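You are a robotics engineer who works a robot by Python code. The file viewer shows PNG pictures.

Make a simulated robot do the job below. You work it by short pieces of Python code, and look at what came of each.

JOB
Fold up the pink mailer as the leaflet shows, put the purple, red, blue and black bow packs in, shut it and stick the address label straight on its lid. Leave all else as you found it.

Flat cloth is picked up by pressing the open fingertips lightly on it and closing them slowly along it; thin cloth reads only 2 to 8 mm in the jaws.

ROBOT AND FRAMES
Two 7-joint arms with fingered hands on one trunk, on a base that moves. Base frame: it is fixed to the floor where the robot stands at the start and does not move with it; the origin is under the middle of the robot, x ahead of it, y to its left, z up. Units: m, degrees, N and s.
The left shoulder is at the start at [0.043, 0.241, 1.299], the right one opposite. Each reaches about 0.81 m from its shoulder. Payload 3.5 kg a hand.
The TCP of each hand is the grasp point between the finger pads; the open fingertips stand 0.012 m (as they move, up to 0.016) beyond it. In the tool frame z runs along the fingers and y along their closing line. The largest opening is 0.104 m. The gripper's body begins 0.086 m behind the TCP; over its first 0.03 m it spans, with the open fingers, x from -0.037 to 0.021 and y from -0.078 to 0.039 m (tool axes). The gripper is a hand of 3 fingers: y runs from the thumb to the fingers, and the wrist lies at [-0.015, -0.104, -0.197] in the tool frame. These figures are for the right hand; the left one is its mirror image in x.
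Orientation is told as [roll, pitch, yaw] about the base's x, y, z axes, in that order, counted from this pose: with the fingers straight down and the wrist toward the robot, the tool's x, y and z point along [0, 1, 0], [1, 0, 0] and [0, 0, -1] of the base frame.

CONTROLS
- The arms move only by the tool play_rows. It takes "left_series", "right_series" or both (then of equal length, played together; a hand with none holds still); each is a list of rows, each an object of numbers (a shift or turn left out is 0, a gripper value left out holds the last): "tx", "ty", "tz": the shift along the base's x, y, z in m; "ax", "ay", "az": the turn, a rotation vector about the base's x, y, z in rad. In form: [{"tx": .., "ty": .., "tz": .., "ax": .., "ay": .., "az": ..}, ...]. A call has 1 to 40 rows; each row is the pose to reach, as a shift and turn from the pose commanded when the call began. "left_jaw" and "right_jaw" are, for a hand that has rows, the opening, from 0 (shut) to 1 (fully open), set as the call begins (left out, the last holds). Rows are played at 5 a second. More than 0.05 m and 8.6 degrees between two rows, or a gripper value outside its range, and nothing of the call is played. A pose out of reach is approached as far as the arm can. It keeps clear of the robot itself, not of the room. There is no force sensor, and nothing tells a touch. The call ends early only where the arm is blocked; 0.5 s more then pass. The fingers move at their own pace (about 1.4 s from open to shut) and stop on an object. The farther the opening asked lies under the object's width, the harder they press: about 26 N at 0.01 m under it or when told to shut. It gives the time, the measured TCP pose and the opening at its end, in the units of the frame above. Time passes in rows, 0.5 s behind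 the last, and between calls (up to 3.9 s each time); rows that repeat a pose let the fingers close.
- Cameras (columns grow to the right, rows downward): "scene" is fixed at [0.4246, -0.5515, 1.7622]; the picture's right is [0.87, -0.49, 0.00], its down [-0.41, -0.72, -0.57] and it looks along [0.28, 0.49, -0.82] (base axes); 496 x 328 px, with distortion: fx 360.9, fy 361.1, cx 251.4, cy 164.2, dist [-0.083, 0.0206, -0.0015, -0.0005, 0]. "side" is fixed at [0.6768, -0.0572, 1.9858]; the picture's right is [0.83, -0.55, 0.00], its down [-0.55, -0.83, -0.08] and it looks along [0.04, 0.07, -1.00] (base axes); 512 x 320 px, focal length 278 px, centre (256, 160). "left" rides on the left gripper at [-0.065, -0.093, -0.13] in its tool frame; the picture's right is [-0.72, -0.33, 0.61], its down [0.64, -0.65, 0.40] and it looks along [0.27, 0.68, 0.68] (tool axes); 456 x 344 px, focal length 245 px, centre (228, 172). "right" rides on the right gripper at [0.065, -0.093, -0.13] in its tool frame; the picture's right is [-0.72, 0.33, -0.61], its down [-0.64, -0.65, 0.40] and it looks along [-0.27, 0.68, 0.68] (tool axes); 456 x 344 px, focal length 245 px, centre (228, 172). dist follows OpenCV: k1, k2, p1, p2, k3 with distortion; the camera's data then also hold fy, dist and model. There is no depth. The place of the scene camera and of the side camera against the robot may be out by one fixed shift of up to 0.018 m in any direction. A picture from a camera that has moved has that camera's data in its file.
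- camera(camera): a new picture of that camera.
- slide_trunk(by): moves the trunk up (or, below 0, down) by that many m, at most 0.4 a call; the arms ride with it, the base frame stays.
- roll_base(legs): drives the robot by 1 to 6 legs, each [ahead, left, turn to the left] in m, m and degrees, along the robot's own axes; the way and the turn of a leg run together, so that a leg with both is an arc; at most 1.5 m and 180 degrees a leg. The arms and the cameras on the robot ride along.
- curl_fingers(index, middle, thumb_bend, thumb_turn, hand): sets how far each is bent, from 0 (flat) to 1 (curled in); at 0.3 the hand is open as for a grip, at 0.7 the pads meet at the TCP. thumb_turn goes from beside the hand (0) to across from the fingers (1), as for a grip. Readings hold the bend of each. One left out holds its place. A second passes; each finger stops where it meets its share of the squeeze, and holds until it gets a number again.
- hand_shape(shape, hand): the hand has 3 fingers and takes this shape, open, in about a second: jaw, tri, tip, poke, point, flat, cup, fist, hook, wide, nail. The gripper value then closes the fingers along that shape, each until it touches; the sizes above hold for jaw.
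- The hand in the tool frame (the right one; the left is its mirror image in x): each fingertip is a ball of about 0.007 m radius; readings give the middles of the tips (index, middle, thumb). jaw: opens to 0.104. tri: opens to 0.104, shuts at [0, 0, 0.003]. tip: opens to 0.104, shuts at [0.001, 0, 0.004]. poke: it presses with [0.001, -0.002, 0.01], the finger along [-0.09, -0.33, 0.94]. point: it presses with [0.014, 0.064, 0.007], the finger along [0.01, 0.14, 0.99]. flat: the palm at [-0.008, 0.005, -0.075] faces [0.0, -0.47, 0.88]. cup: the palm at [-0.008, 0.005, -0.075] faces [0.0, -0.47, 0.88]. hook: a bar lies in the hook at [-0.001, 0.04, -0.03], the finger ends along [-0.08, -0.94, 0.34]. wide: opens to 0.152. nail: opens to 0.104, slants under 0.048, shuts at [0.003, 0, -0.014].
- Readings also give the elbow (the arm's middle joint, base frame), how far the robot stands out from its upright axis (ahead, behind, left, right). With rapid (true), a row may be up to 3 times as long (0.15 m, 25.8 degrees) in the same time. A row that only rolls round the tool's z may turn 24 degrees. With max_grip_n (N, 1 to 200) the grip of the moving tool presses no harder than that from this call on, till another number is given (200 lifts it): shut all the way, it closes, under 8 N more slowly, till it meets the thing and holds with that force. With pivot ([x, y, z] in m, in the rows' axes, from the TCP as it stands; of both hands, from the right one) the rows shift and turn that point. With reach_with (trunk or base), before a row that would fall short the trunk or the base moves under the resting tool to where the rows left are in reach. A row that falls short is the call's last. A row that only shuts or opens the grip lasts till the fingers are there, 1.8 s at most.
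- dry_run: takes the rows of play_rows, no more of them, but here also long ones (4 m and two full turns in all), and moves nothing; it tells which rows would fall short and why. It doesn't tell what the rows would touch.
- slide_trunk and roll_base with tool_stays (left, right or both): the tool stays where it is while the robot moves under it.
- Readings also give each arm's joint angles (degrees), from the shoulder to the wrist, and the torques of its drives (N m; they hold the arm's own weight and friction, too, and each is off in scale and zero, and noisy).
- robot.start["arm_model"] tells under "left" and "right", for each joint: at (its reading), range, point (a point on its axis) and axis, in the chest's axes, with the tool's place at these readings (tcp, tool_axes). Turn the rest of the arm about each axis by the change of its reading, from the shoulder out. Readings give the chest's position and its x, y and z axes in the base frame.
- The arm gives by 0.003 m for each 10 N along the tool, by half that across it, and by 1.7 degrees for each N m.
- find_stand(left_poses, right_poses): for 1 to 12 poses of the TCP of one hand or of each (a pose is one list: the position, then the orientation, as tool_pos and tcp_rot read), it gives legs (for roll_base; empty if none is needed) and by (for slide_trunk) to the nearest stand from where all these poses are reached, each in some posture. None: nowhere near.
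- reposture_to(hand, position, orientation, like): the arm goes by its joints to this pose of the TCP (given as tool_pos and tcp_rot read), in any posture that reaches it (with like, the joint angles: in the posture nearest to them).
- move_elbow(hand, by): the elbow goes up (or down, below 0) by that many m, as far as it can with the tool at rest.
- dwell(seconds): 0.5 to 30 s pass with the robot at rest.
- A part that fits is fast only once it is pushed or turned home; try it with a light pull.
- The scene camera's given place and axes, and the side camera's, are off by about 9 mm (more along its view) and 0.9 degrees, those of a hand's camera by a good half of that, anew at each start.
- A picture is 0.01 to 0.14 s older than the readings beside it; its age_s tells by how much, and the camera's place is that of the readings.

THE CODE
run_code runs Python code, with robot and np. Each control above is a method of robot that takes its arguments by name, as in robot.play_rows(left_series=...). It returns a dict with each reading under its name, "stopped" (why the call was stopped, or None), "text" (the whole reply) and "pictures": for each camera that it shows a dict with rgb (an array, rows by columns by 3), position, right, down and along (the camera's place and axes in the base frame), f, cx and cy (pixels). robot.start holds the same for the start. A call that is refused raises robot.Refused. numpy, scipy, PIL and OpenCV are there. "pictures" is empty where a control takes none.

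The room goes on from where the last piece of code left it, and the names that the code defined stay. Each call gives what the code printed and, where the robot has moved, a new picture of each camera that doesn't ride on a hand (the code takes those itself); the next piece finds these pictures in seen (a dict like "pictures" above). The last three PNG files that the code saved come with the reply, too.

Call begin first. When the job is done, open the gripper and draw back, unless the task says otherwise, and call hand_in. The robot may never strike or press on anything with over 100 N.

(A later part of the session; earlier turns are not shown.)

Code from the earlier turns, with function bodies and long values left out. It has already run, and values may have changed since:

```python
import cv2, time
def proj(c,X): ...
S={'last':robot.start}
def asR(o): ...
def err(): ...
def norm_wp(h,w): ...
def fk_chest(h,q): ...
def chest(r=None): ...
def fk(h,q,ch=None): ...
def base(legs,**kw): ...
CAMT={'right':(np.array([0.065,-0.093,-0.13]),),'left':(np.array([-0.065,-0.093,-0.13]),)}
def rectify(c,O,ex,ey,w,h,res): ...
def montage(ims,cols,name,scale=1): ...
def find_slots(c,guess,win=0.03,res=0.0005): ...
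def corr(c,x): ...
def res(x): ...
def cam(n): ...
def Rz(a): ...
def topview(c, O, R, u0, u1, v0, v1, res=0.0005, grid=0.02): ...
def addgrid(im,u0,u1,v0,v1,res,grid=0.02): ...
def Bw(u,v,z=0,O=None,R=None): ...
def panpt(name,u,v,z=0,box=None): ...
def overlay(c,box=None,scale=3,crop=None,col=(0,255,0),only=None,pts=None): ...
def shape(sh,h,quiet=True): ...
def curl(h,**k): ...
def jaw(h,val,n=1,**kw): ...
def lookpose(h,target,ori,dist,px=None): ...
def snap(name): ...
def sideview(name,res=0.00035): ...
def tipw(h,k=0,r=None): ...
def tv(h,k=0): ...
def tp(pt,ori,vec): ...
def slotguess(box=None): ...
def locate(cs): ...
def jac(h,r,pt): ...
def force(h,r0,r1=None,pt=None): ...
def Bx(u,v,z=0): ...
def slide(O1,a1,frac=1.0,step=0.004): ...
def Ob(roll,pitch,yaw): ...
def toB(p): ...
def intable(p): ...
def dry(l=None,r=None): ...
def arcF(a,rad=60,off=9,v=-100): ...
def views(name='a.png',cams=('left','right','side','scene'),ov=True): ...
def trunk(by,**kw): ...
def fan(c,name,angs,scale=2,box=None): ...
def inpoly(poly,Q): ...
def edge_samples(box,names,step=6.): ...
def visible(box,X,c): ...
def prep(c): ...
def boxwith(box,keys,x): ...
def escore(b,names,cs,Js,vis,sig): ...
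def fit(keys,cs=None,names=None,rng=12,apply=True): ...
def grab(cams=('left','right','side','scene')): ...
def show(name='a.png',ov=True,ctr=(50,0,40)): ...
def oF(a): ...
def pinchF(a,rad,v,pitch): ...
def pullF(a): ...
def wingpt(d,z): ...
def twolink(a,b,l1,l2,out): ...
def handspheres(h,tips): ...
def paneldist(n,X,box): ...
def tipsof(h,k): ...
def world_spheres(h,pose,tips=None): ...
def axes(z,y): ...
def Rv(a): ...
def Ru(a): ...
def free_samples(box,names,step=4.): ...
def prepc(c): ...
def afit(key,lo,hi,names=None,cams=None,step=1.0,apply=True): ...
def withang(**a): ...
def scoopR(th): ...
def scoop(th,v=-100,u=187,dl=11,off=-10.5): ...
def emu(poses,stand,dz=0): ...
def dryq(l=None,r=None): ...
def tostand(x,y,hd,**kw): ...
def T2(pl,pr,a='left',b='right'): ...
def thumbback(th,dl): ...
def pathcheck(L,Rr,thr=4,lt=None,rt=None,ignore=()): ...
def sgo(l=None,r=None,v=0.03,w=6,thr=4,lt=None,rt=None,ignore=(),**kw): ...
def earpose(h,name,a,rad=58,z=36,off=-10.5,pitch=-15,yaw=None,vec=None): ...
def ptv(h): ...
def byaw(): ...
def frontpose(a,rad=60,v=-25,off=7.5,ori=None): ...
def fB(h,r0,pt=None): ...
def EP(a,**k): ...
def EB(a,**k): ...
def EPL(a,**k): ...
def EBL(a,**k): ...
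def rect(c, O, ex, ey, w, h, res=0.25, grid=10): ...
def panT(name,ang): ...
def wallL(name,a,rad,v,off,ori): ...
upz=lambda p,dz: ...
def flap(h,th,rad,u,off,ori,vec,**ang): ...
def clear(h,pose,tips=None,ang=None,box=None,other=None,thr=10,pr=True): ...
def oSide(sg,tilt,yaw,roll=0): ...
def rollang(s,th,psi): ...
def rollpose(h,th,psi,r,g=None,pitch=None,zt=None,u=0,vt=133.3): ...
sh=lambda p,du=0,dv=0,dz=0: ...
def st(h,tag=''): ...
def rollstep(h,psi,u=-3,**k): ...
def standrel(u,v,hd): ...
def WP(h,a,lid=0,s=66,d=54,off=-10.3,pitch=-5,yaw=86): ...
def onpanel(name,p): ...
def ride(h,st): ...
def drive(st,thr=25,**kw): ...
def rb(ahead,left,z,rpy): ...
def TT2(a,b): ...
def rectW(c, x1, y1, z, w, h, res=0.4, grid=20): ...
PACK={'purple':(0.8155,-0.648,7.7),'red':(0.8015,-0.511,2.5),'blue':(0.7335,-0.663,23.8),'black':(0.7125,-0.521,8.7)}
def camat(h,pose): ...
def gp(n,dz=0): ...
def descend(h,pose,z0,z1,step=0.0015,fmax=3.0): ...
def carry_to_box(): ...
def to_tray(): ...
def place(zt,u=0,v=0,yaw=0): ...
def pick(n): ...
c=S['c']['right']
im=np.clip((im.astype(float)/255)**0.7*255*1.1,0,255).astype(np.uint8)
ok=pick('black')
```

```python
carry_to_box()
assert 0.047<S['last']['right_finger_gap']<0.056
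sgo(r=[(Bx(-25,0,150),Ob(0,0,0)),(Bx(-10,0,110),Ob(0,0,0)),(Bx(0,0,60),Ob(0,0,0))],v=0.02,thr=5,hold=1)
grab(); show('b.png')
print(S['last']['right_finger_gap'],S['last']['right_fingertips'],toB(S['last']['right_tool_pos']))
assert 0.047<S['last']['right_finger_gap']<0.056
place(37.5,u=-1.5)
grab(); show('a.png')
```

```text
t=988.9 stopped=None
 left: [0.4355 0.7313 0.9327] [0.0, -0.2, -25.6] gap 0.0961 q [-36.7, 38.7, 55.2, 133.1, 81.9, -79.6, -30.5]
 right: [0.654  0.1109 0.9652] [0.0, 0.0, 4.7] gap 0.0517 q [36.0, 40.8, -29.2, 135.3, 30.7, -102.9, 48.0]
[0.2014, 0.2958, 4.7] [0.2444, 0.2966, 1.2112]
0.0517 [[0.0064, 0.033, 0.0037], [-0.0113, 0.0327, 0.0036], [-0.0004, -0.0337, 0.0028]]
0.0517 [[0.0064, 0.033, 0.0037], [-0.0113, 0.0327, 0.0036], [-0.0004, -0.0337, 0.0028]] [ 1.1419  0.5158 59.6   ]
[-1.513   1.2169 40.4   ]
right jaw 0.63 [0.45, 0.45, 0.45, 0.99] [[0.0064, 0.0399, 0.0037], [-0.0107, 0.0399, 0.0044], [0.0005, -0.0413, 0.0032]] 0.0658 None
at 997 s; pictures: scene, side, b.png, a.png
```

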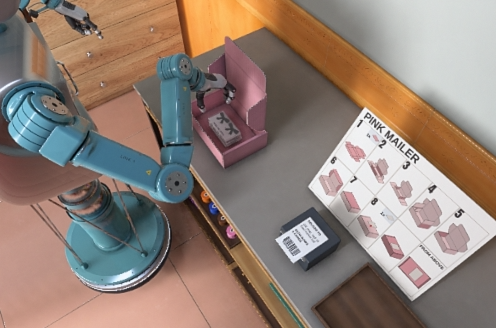

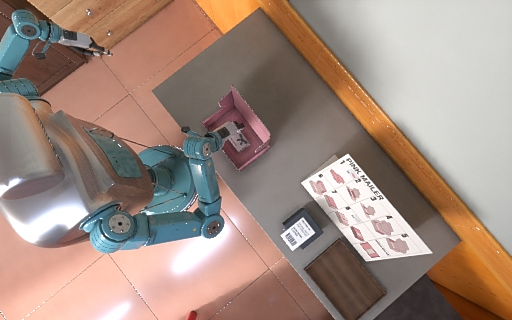

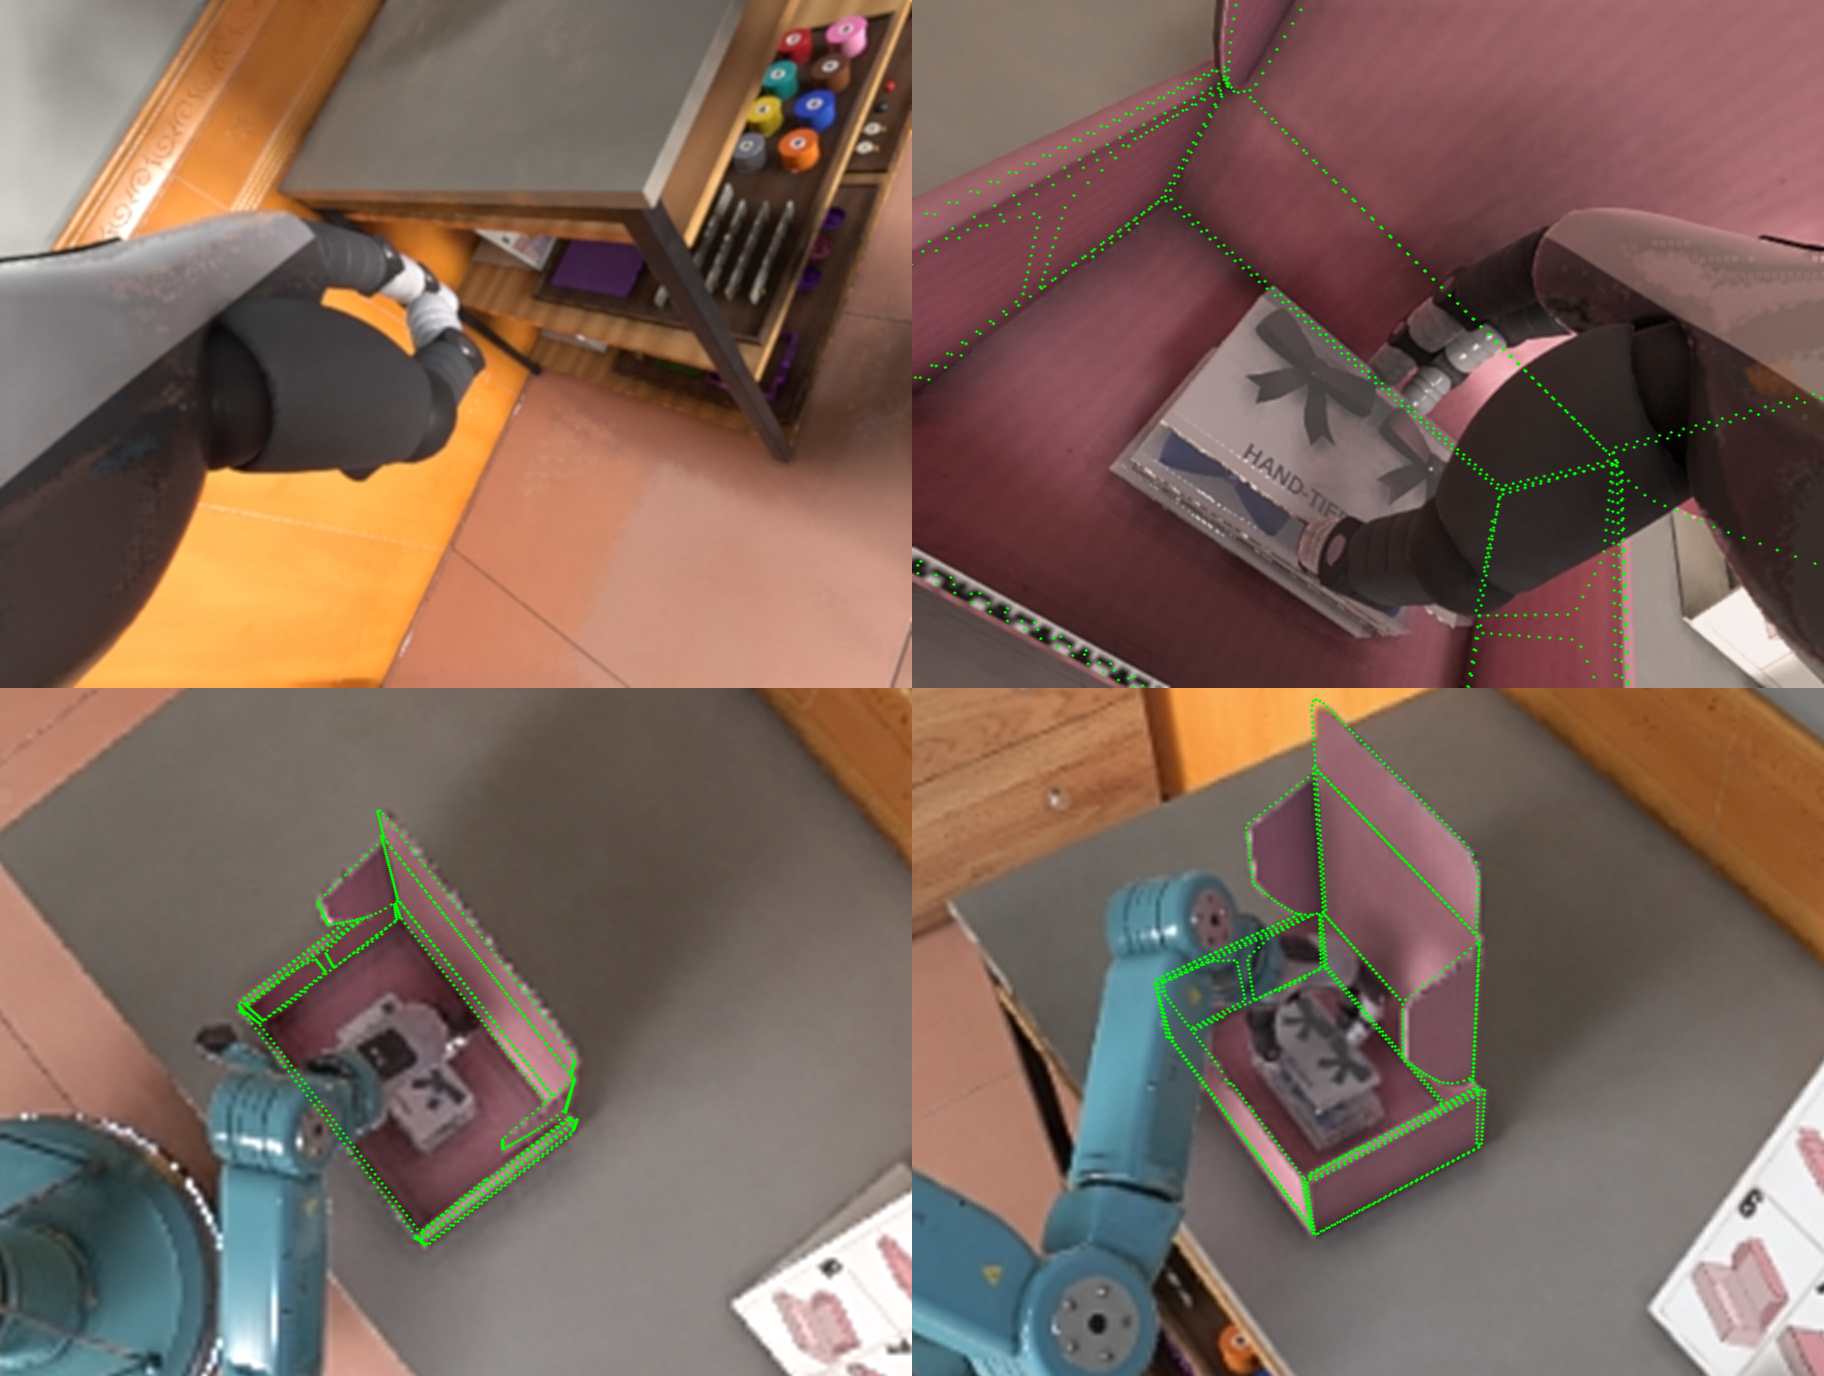

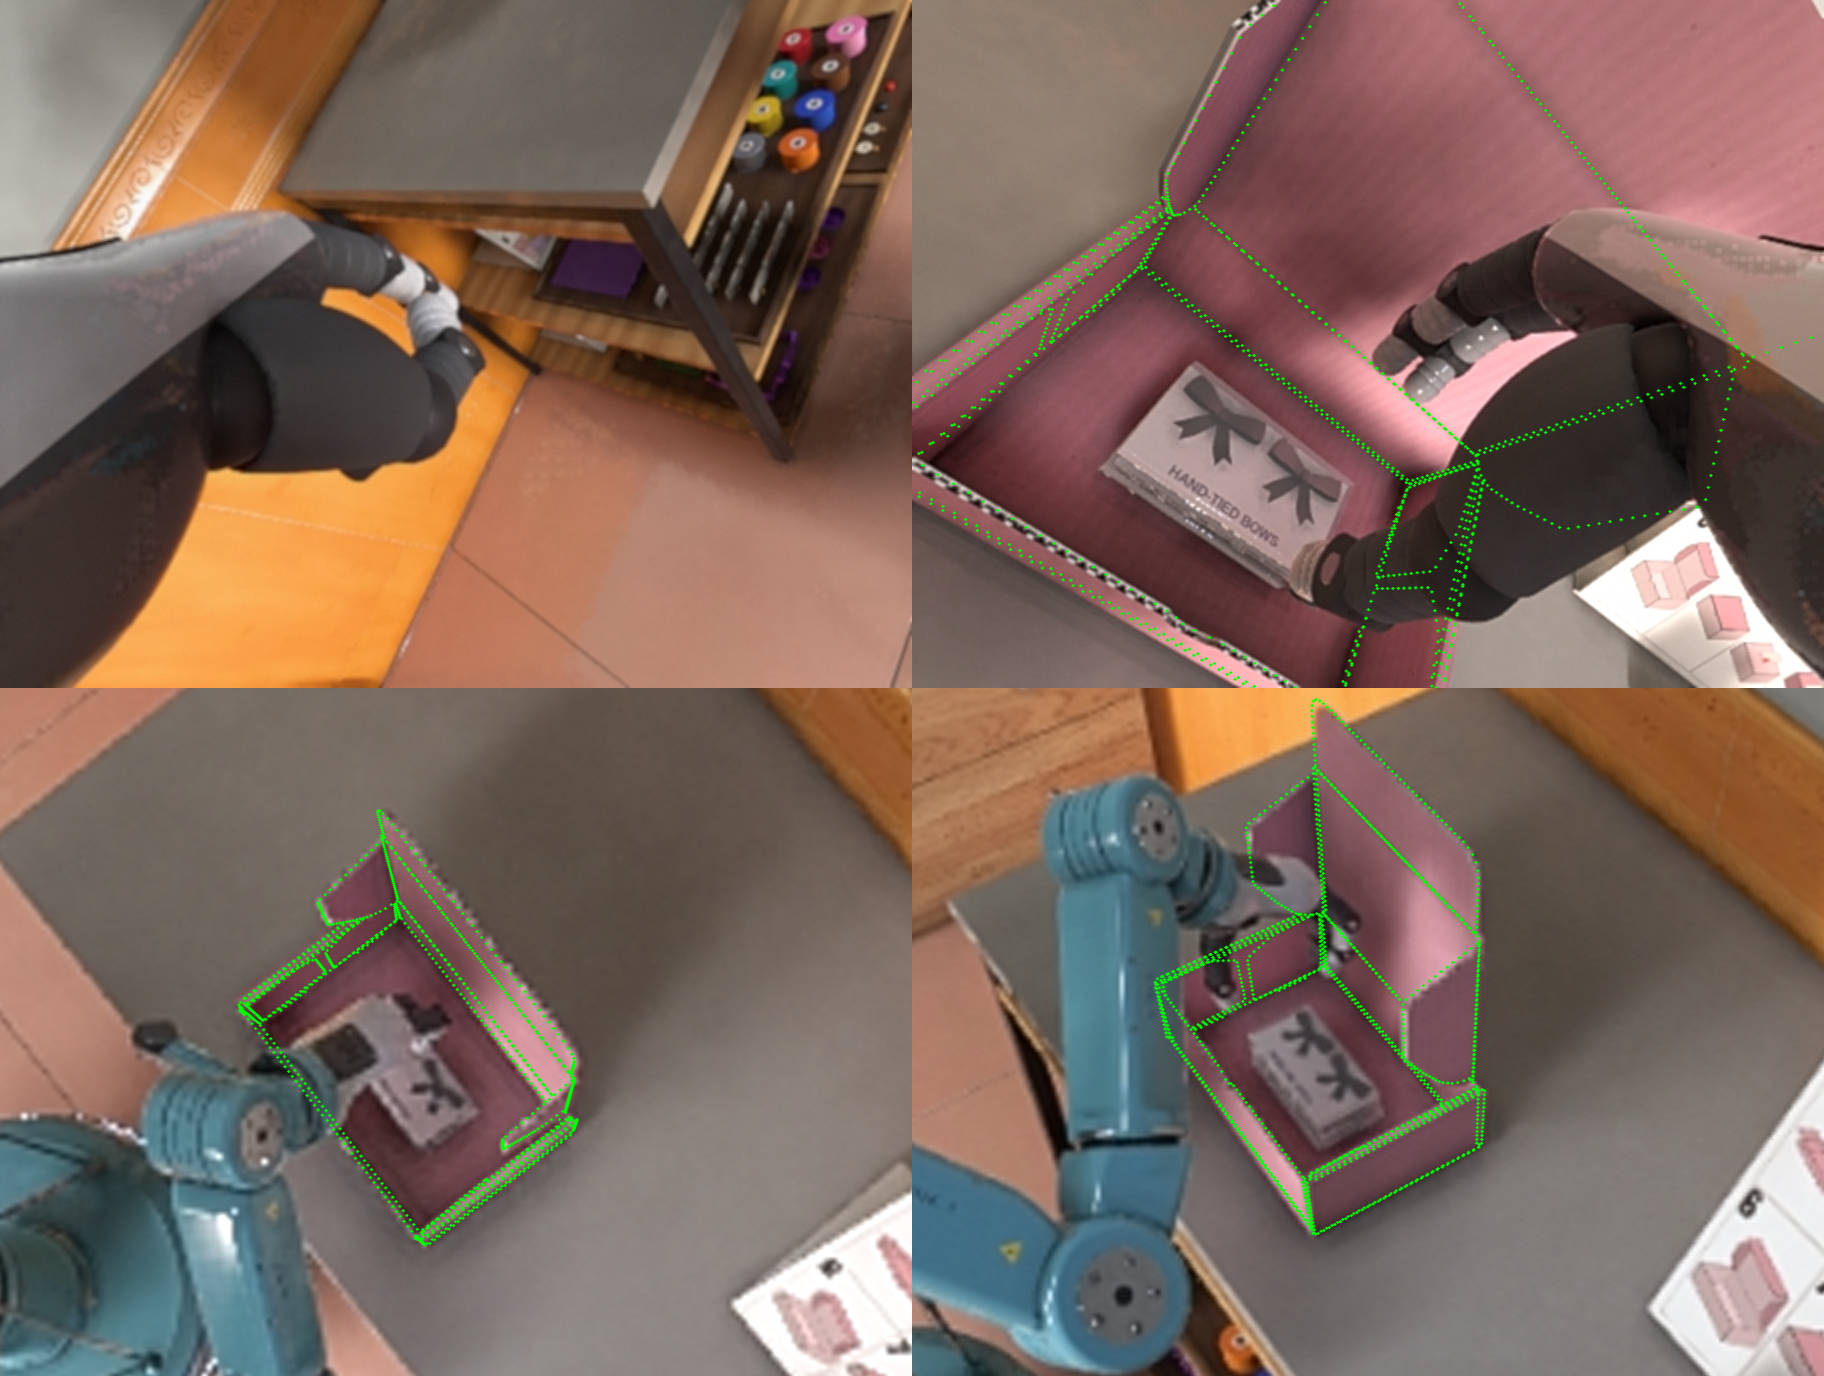

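```python
tR=np.array(S['last']['left_fingertips'])*[-1,1,1];tL=np.array(S['last']['left_fingertips'])
vecL=tL[0].copy();vecR=tR[0].copy()
def TP(a,th,s=50,v=20,pitch=0,off=-10,yaw=0):
    return tp(panpt('tuck',307+s,v,off,withang(lid=a,tuck=th)),Ob(0,pitch,yaw),vecR)
def SP(u,v,z,pitch=-15,yaw=-86): return tp(Bx(u,v,z),Ob(0,pitch,yaw),vecL)
seq=[(-1,0,15),(20,5,12),(45,5,5),(70,5,0),(88,0,0),(87,30,-5),(85,55,-15),(82,72,-20),(70,88,-20),(62,95,-20),(62,106,-20),(68,104,-20)]
Ps=[TP(a,th,pitch=p) for a,th,p in seq]
for (a,th,p),P in zip(seq,Ps):
    print(a,th,np.round(toB(P[0]+P[1]@vecR)),end='');clear('right',P,tR,ang=dict(lid=a,tuck=th),other=(SP(-20,121,80),tL),thr=15)
for a in (0,30,45,60,90): clear('left',SP(-20,121,80),tL,ang=dict(lid=a),thr=15)
for pit,yaw in((-15,-86),(-15,-70),(-5,-60)):
    clear('left',SP(88,30,55,pit,yaw),tL,ang=dict(lid=62,tuck=100),other=(TP(62,100,pitch=-20),tR),thr=15)
for stand in [standrel(-500,60,0),standrel(-470,60,0),standrel(-480,120,0),standrel(-480,120,-10)]:
    print(np.round(stand,3),dryq(r=emu([rb(0.44,-0.22,0.965,[0,0,0])],S['last']['robot x, y, heading'])+emu(Ps,stand)))
    print('   L',dryq(l=emu([SP(-20,200,120),SP(-20,121,80),SP(88,160,120),SP(88,30,55)],stand)))
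```

```text
-1 0 [ 86.  20. 276.]   r idx2/tuck:-2.9 idxT/tuck:0.2 idx1/tuck:6.1 thbT/tuck:11.3
20 5 [  8.  20. 265.]   r idxT/tuck:0.2 idx2/tuck:2.6 thbT/tuck:12.2 idx1/tuck:12.8
45 5 [-67.  20. 217.]   r idxT/tuck:0.2 idx2/tuck:5.6
70 5 [-115.   20.  142.]   r idxT/tuck:0.2 idx2/tuck:8.2
88 0 [-127.   20.   84.]   r idxT/tuck:0.2 idx2/tuck:9.4
87 30 [-125.   20.   61.]   r idxT/tuck:0.2 idx2/tuck:10.3
85 55 [-115.   20.   49.]   r idxT/tuck:0.2 idx2/tuck:10.0
82 72 [-105.   20.   49.]   r idxT/tuck:0.2 idx2/tuck:9.5 idxT/front:15.0
70 88 [-95.  20.  78.]   r idxT/tuck:0.2 idxT/front:5.6 idx2/tuck:9.2
62 95 [-87.  20.  99.]   r idxT/tuck:0.2 idx2/tuck:9.3
62 106 [-78.  20.  94.]   r idxT/tuck:0.2 idx2/tuck:8.3
68 104 [-82.  20.  78.]   r idxT/front:-0.2 idxT/tuck:0.2 idx2/front:7.9 idx2/tuck:7.9
   l idxT/stripL:0.2 idxT/sideL:1.4 idxT/inL:1.7 idxT/feL:7.8 idx2/stripL:8.5 idx2/sideL:9.4 idx2/inL:11.4
   l idxT/stripL:0.2 idxT/sideL:1.4 idxT/inL:1.7 idxT/feL:7.8 idx2/stripL:8.5 idx2/sideL:9.4 idx2/wingL:11.3
   l idxT/stripL:0.2 idxT/sideL:1.4 idxT/inL:1.7 idxT/wingL:1.8 idx2/wingL:7.8 idxT/feL:7.8 idx2/stripL:8.5
   l idxT/stripL:0.2 idxT/sideL:1.4 idxT/wingL:1.4 idxT/inL:1.7 idx2/wingL:7.4 idxT/feL:7.8 idx2/stripL:8.5
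   l idxT/stripL:0.2 idxT/sideL:1.4 idxT/inL:1.7 idxT/lid:5.6 idxT/wingL:5.7 idxT/feL:7.8 idx2/stripL:8.5
   l thb1/back:-8.5 thb1/lid:-7.2 thbT/back:-7.0 thbT/lid:-5.7 thb1/wingL:1.1 idx2/back:1.5 idxT/back:1.7
   l thb1/lid:-10.0 thbT/lid:-7.9 thb0/lid:-6.7 thb0/wingL:-5.7 thb1/wingL:-4.1 thbT/back:-3.2 idx2/back:-1.8
   l thb1/lid:-10.0 thbT/lid:-8.5 idx2/back:-2.2 idx2/lid:-1.7 idxT/back:1.7 thb0/lid:1.7 thbT/back:3.2
[0.221 0.184 4.3  ] right hand would fall short: row 6, 7, 8, 9, 10, 11, 12, 13 (row 6: the arm would meet the robot's body; short by 0.063 m and 0.0 degrees; the last po
   L OK
[0.251 0.186 4.3  ] right hand would fall short: row 5, 6, 7, 8, 9, 10, 11, 12, 13 (row 5: joint 4 at its end (1 is at the shoulder); short by 0.035 m and 2.0 degrees; th
   L OK
[0.237 0.245 4.3  ] right hand would fall short: row 5, 6, 7, 8, 9, 10, 11, 12, 13 (row 5: joint 4 at its end (1 is at the shoulder); short by 0.094 m and 5.0 degrees; th
   L OK
[ 0.237  0.245 -5.7  ] right hand would fall short: row 5, 6, 7, 8, 9, 10, 11, 12, 13 (row 5: joint 4 at its end (1 is at the shoulder); short by 0.021 m and 1.0 degrees; th
   L OK
at 997 s; pictures: scene, side
```

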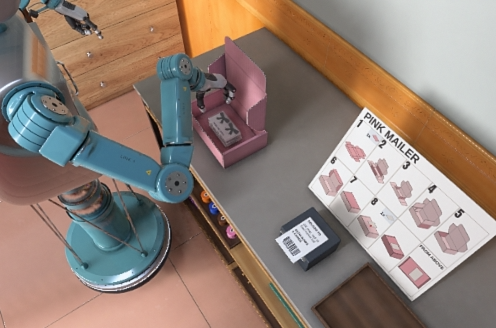

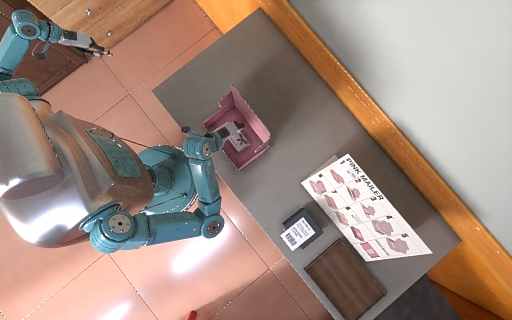

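```python
for yaw in (0,25,45):
  Ps=[TP(a,th,pitch=p,v=40,yaw=yaw) for a,th,p in seq]
  for stand in [standrel(-580,60,0),standrel(-620,60,0),standrel(-570,20,0)]:
    print(yaw,np.round(stand,3),dryq(r=emu(Ps,stand))[:150])
for stand in [standrel(-580,60,0),standrel(-620,60,0),standrel(-570,20,0)]:
    print('   L',dryq(l=emu([SP(0,200,120),SP(0,121,80),SP(88,160,120,-15,-95),SP(88,50,55,-15,-100)],stand))[:200])
```

```text
0 [0.142 0.178 4.3  ] OK
0 [0.102 0.175 4.3  ] OK
0 [0.155 0.138 4.3  ] OK
25 [0.142 0.178 4.3  ] OK
25 [0.102 0.175 4.3  ] right hand would fall short: row 1 (row 1: the arm is stretched; short by 0.004 m and 0.0 degrees; another posture of the arm reaches the last pose; w
25 [0.155 0.138 4.3  ] OK
45 [0.142 0.178 4.3  ] OK
45 [0.102 0.175 4.3  ] right hand would fall short: row 1 (row 1: the arm is stretched; short by 0.022 m and 4.0 degrees; another posture of the arm reaches the last pose; w
45 [0.155 0.138 4.3  ] OK
   L left hand would fall short: row 3, 4 (row 3: the arm is stretched; short by 0.09 m and 7.0 degrees; the last pose is in reach with the trunk moved by 
   L left hand would fall short: row 1, 2, 3, 4 (row 1: the arm is stretched; short by 0.016 m and 2.0 degrees; no clear posture reaches the last pose from
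   L left hand would fall short: row 3, 4 (row 3: the arm is stretched; short by 0.084 m and 7.0 degrees; the last pose is in reach with the trunk moved by
at 997 s; pictures: scene, side
```

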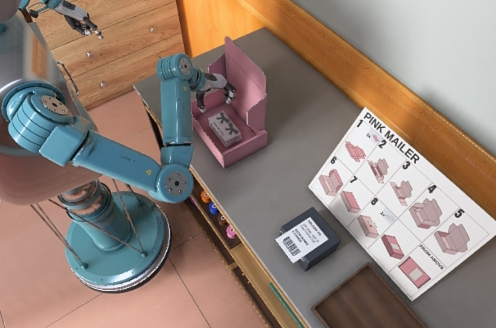

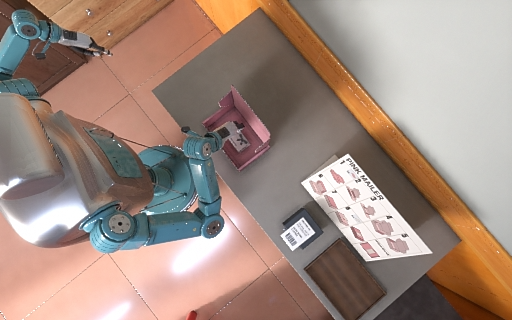

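```python
Ls=[SP(0,200,120),SP(0,121,80),SP(88,160,120,-15,-95),SP(88,50,55,-15,-100)]
for stand in [standrel(-510,20,0),standrel(-520,60,-10),standrel(-520,140,-20),standrel(-540,80,-20),standrel(-530,20,-15)]:
    print(np.round(stand,3),'L',dryq(l=emu(Ls,stand))[:120])
    for yaw in (0,25,45):
        Ps=[TP(a,th,pitch=p,v=40,yaw=yaw) for a,th,p in seq]
        print('    ',yaw,dryq(r=emu(Ps,stand))[:130])
```

```text
[0.214 0.143 4.3  ] L left hand would fall short: row 3, 4 (row 3: the arm is stretched; short by 0.026 m and 2.0 degrees; the last pose is in
     0 right hand would fall short: row 5, 6, 7, 8, 9, 10, 11, 12 (row 5: the arm would meet the robot's body; short by 0.061 m and 0.0 d
     25 OK
     45 OK
[ 0.201  0.182 -5.7  ] L left hand would fall short: row 4 (row 4: the arm is stretched; short by 0.076 m and 3.0 degrees; the last pose is in re
     0 right hand would fall short: row 5, 6, 7, 8, 9, 10, 11, 12 (row 5: the arm would meet the robot's body; short by 0.011 m and 0.0 d
     25 OK
     45 OK
[  0.195   0.262 -15.7  ] L OK
     0 OK
     25 OK
     45 right hand would fall short: row 1 (row 1: the arm is stretched; short by 0.003 m and 1.0 degrees; another posture of the arm reac
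[  0.18   0.2  -15.7 ] L left hand would fall short: row 4 (row 4: the arm is stretched; short by 0.019 m and 1.0 degrees; the last pose is in re
     0 right hand would fall short: row 1 (row 1: joint 2 at its end (1 is at the shoulder); short by 0.006 m and 0.0 degrees; another po
     25 right hand would fall short: row 1 (row 1: joint 2 at its end (1 is at the shoulder); short by 0.009 m and 1.0 degrees; another po
     45 right hand would fall short: row 1 (row 1: joint 2 at its end (1 is at the shoulder); short by 0.029 m and 6.0 degrees; another po
[  0.194   0.141 -10.7  ] L left hand would fall short: row 4 (row 4: the arm is stretched; short by 0.062 m and 3.0 degrees; the last pose is in re
     0 right hand would fall short: row 1, 6, 7, 8, 9, 10, 11, 12 (row 1: joint 2 at its end (1 is at the shoulder); short by 0.003 m and
     25 OK
     45 right hand would fall short: row 1 (row 1: joint 2 at its end (1 is at the shoulder); short by 0.015 m and 3.0 degrees; another po
at 997 s; pictures: scene, side
```

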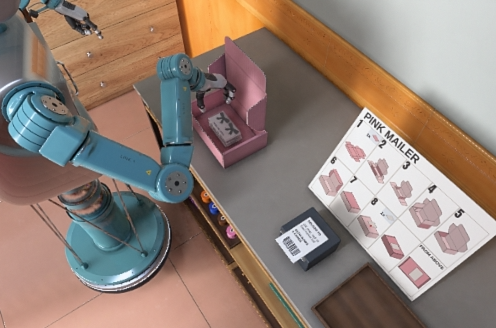

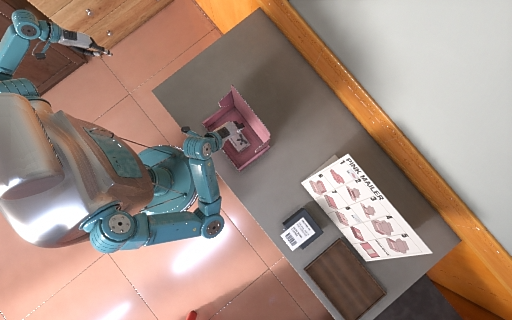

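```python
sgo(r=[(Bx(-110,-110,200),Ob(0,0,0))],v=0.03,thr=8)
shape('point','right')
stC=standrel(-520,150,-20)
drive(stC,thr=15)
pl=lookpose('left',Bx(30,113,130),Ob(0,-15,-15),0.27,px=(330,150));pr_=lookpose('right',Bx(30,-113,130),Ob(0,-15,15),0.27,px=(126,150))
for h,p in(('left',pl),('right',pr_)):
    print(h,toB(p[0]),toB(p[0]+p[1]@CAMT[h][0]));clear(h,p,thr=40)
print(dryq(l=[pl],r=[pr_]))
```

```text
right point [0.25, 0.98, 0.98, 0.59] [[0.0141, 0.067, -0.002], [-0.0102, -0.008, -0.0552], [0.0185, 0.033, -0.0266]] 0.0001 None
t=1002.6 stopped=None
 left: [0.566  0.5969 0.9323] [0.0, -0.2, -45.8] gap 0.0961 q [-36.7, 38.7, 55.2, 133.1, 81.9, -79.6, -30.6]
 right: [ 0.5028 -0.1124  1.0031] [-0.1, 0.1, -16.2] gap 0.0001 q [28.7, 57.0, -12.7, 142.7, 47.6, -99.1, 48.7]
[0.1908, 0.2694, -15.6] [0.2358, 0.2566, 1.2113]
left [-24.6369 218.2825 204.5063] [-160.7303  187.4557  306.0065]
   l 
right [ -24.3629 -218.1931  204.8406] [-160.4563 -187.3662  306.3408]
   r 
left hand would fall short: row 1 (row 1: joint 4 at its end (1 is at the shoulder); short by 0.173 m and 25.0 degrees; the last pose is in reach with
at 1003 s; pictures: scene, side
```

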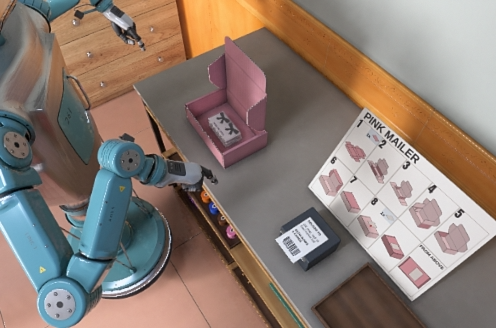

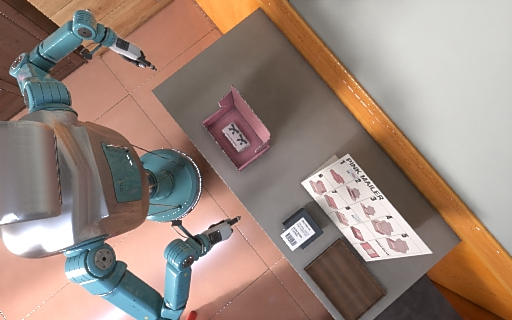

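```python
def campose(h,cp,ori): R=asR(ori);return (np.array(cp)-R@CAMT[h][0],R)
for h,sg in(('left',1),('right',-1)):
  for cu,cz in((-110,200),(-80,200),(-100,160)):
    for pit,yaw in((0,0),(10,0),(10,-15*sg),(0,-25*sg),(20,0)):
        p=campose(h,Bx(cu,113*sg,cz),Ob(0,pit,yaw));c=camat(h,p)
        uv=proj(c,np.array([Bx(14,113*sg,170),Bx(14,113*sg,140),Bx(60,113*sg,80)]))
        cl=clear(h,p,thr=15,pr=False)
        if cl: continue
        t=dryq(**{h[0]:[(p[0]+[0,0,0.03],p[1]),p]})
        print(h,cu,cz,pit,yaw,np.round(uv).tolist(),t[:60])
```

```text
left -110 200 0 0 [[177.0, 13.0], [221.0, 62.0], [251.0, 95.0]] OK
left -110 200 10 0 [[132.0, -38.0], [186.0, 22.0], [219.0, 60.0]] OK
left -110 200 20 0 [[70.0, -108.0], [143.0, -26.0], [183.0, 20.0]] OK
left -80 200 0 0 [[193.0, 30.0], [242.0, 86.0], [267.0, 113.0]] OK
left -80 200 10 0 [[152.0, -16.0], [210.0, 50.0], [236.0, 79.0]] OK
left -80 200 20 0 [[98.0, -76.0], [173.0, 8.0], [203.0, 42.0]] OK
left -100 160 0 0 [[80.0, -97.0], [162.0, -5.0], [223.0, 65.0]] OK
right -110 200 0 0 [[280.0, 13.0], [235.0, 62.0], [206.0, 95.0]] OK
right -110 200 10 0 [[325.0, -38.0], [271.0, 22.0], [237.0, 60.0]] OK
right -110 200 20 0 [[387.0, -108.0], [314.0, -26.0], [273.0, 20.0]] OK
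right -80 200 0 0 [[264.0, 30.0], [214.0, 86.0], [190.0, 113.0]] OK
right -80 200 10 0 [[305.0, -16.0], [246.0, 50.0], [220.0, 79.0]] OK
right -80 200 20 0 [[359.0, -76.0], [284.0, 8.0], [253.0, 42.0]] OK
right -100 160 0 0 [[377.0, -97.0], [295.0, -5.0], [233.0, 65.0]] OK
at 1003 s; pictures: scene, side
```

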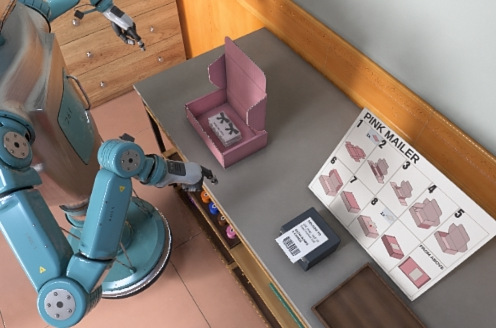

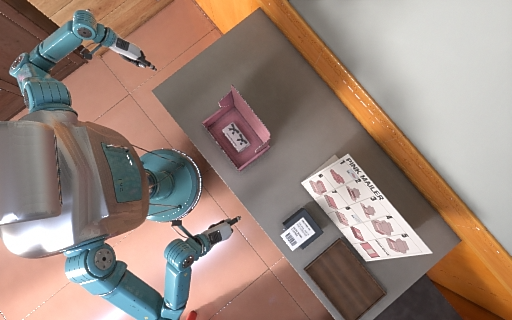

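```python
pl=campose('left',Bx(-85,113,200),Ob(0,0,0));pr_=campose('right',Bx(-85,-113,200),Ob(0,0,0))
sgo(l=[sh(pl,-20,60,40),pl],r=[sh(pr_,-20,-60,40),pr_],v=0.03,thr=12,hold=2)
grab(); show(ov=False)
ims=[]
for h,sg in(('left',1),('right',-1)):
    c=S['c'][h];print(toB(c['position']))
    ims.append(rect(c,(14,113*sg+30,215),(0,-1,0),(0,0,-1),60,150,0.2,5))
montage(ims,2,'b.png')
```

```text
[-83.1972 117.4401 198.1949]
[ -79.6351 -108.2702  192.3539]
at 1006 s; pictures: scene, side, a.png, b.png
```

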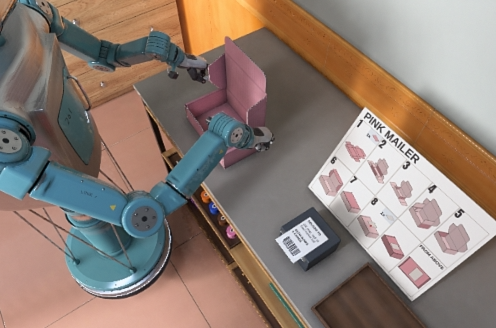

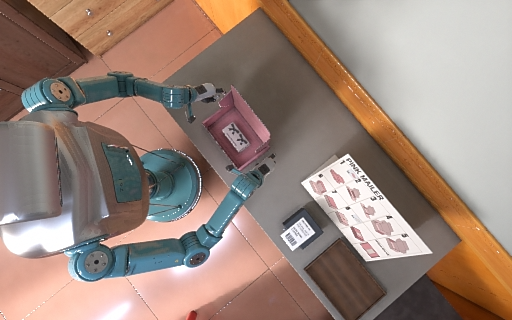

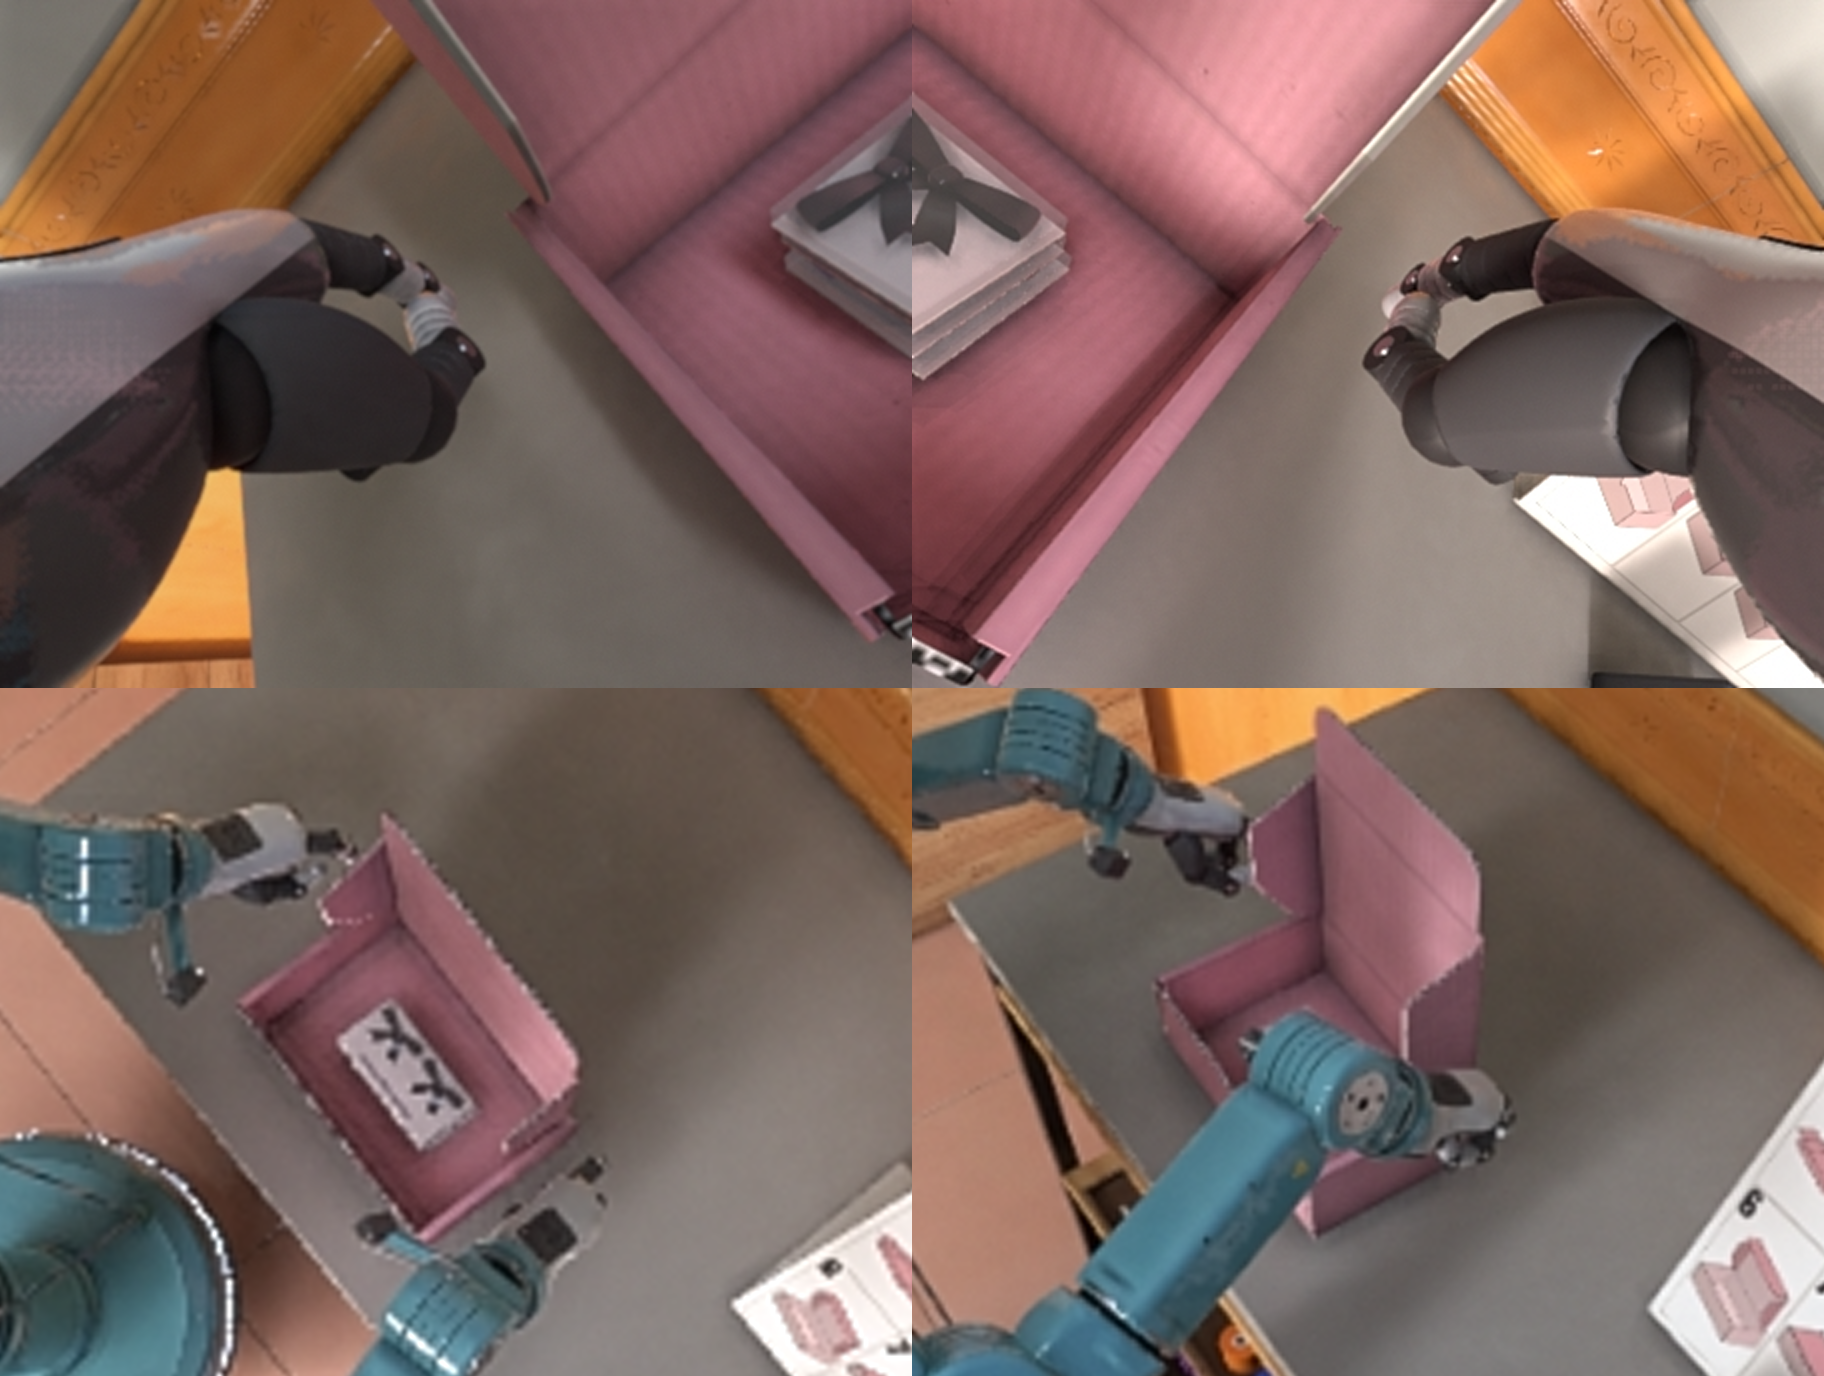

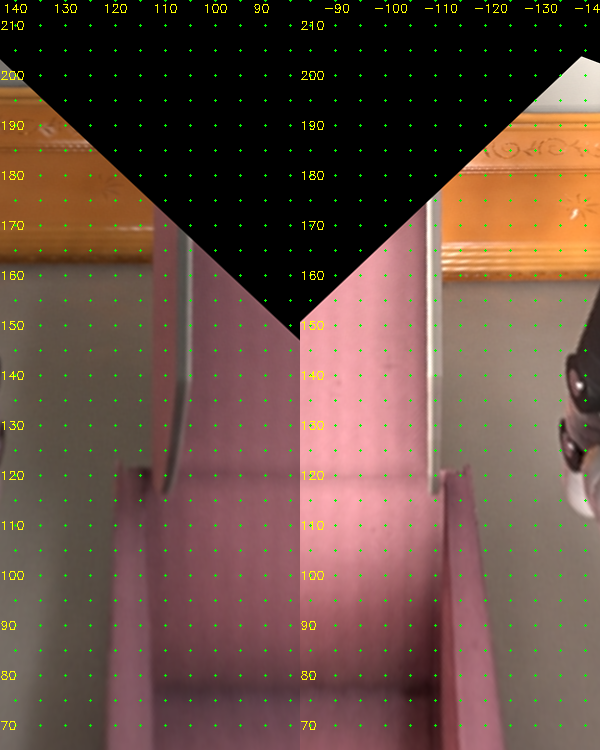

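```python
ims=[]
for h,sg in(('left',1),('right',-1)):
    c=S['c'][h]
    ims.append(rect(c,(100,120*sg+30,73),(0,-1,0),(-1,0,0),60,200,0.2,5))
montage(ims,2,'b.png')
show('a.png')
print(err())
```

```text
err left [-0.2  1.4 -0.6] [-0.   0.1 -0.2] err right [ 0.9  3.  -0.1] [-0.   0.1  0.2]
None
at 1006 s; pictures: b.png, a.png
```

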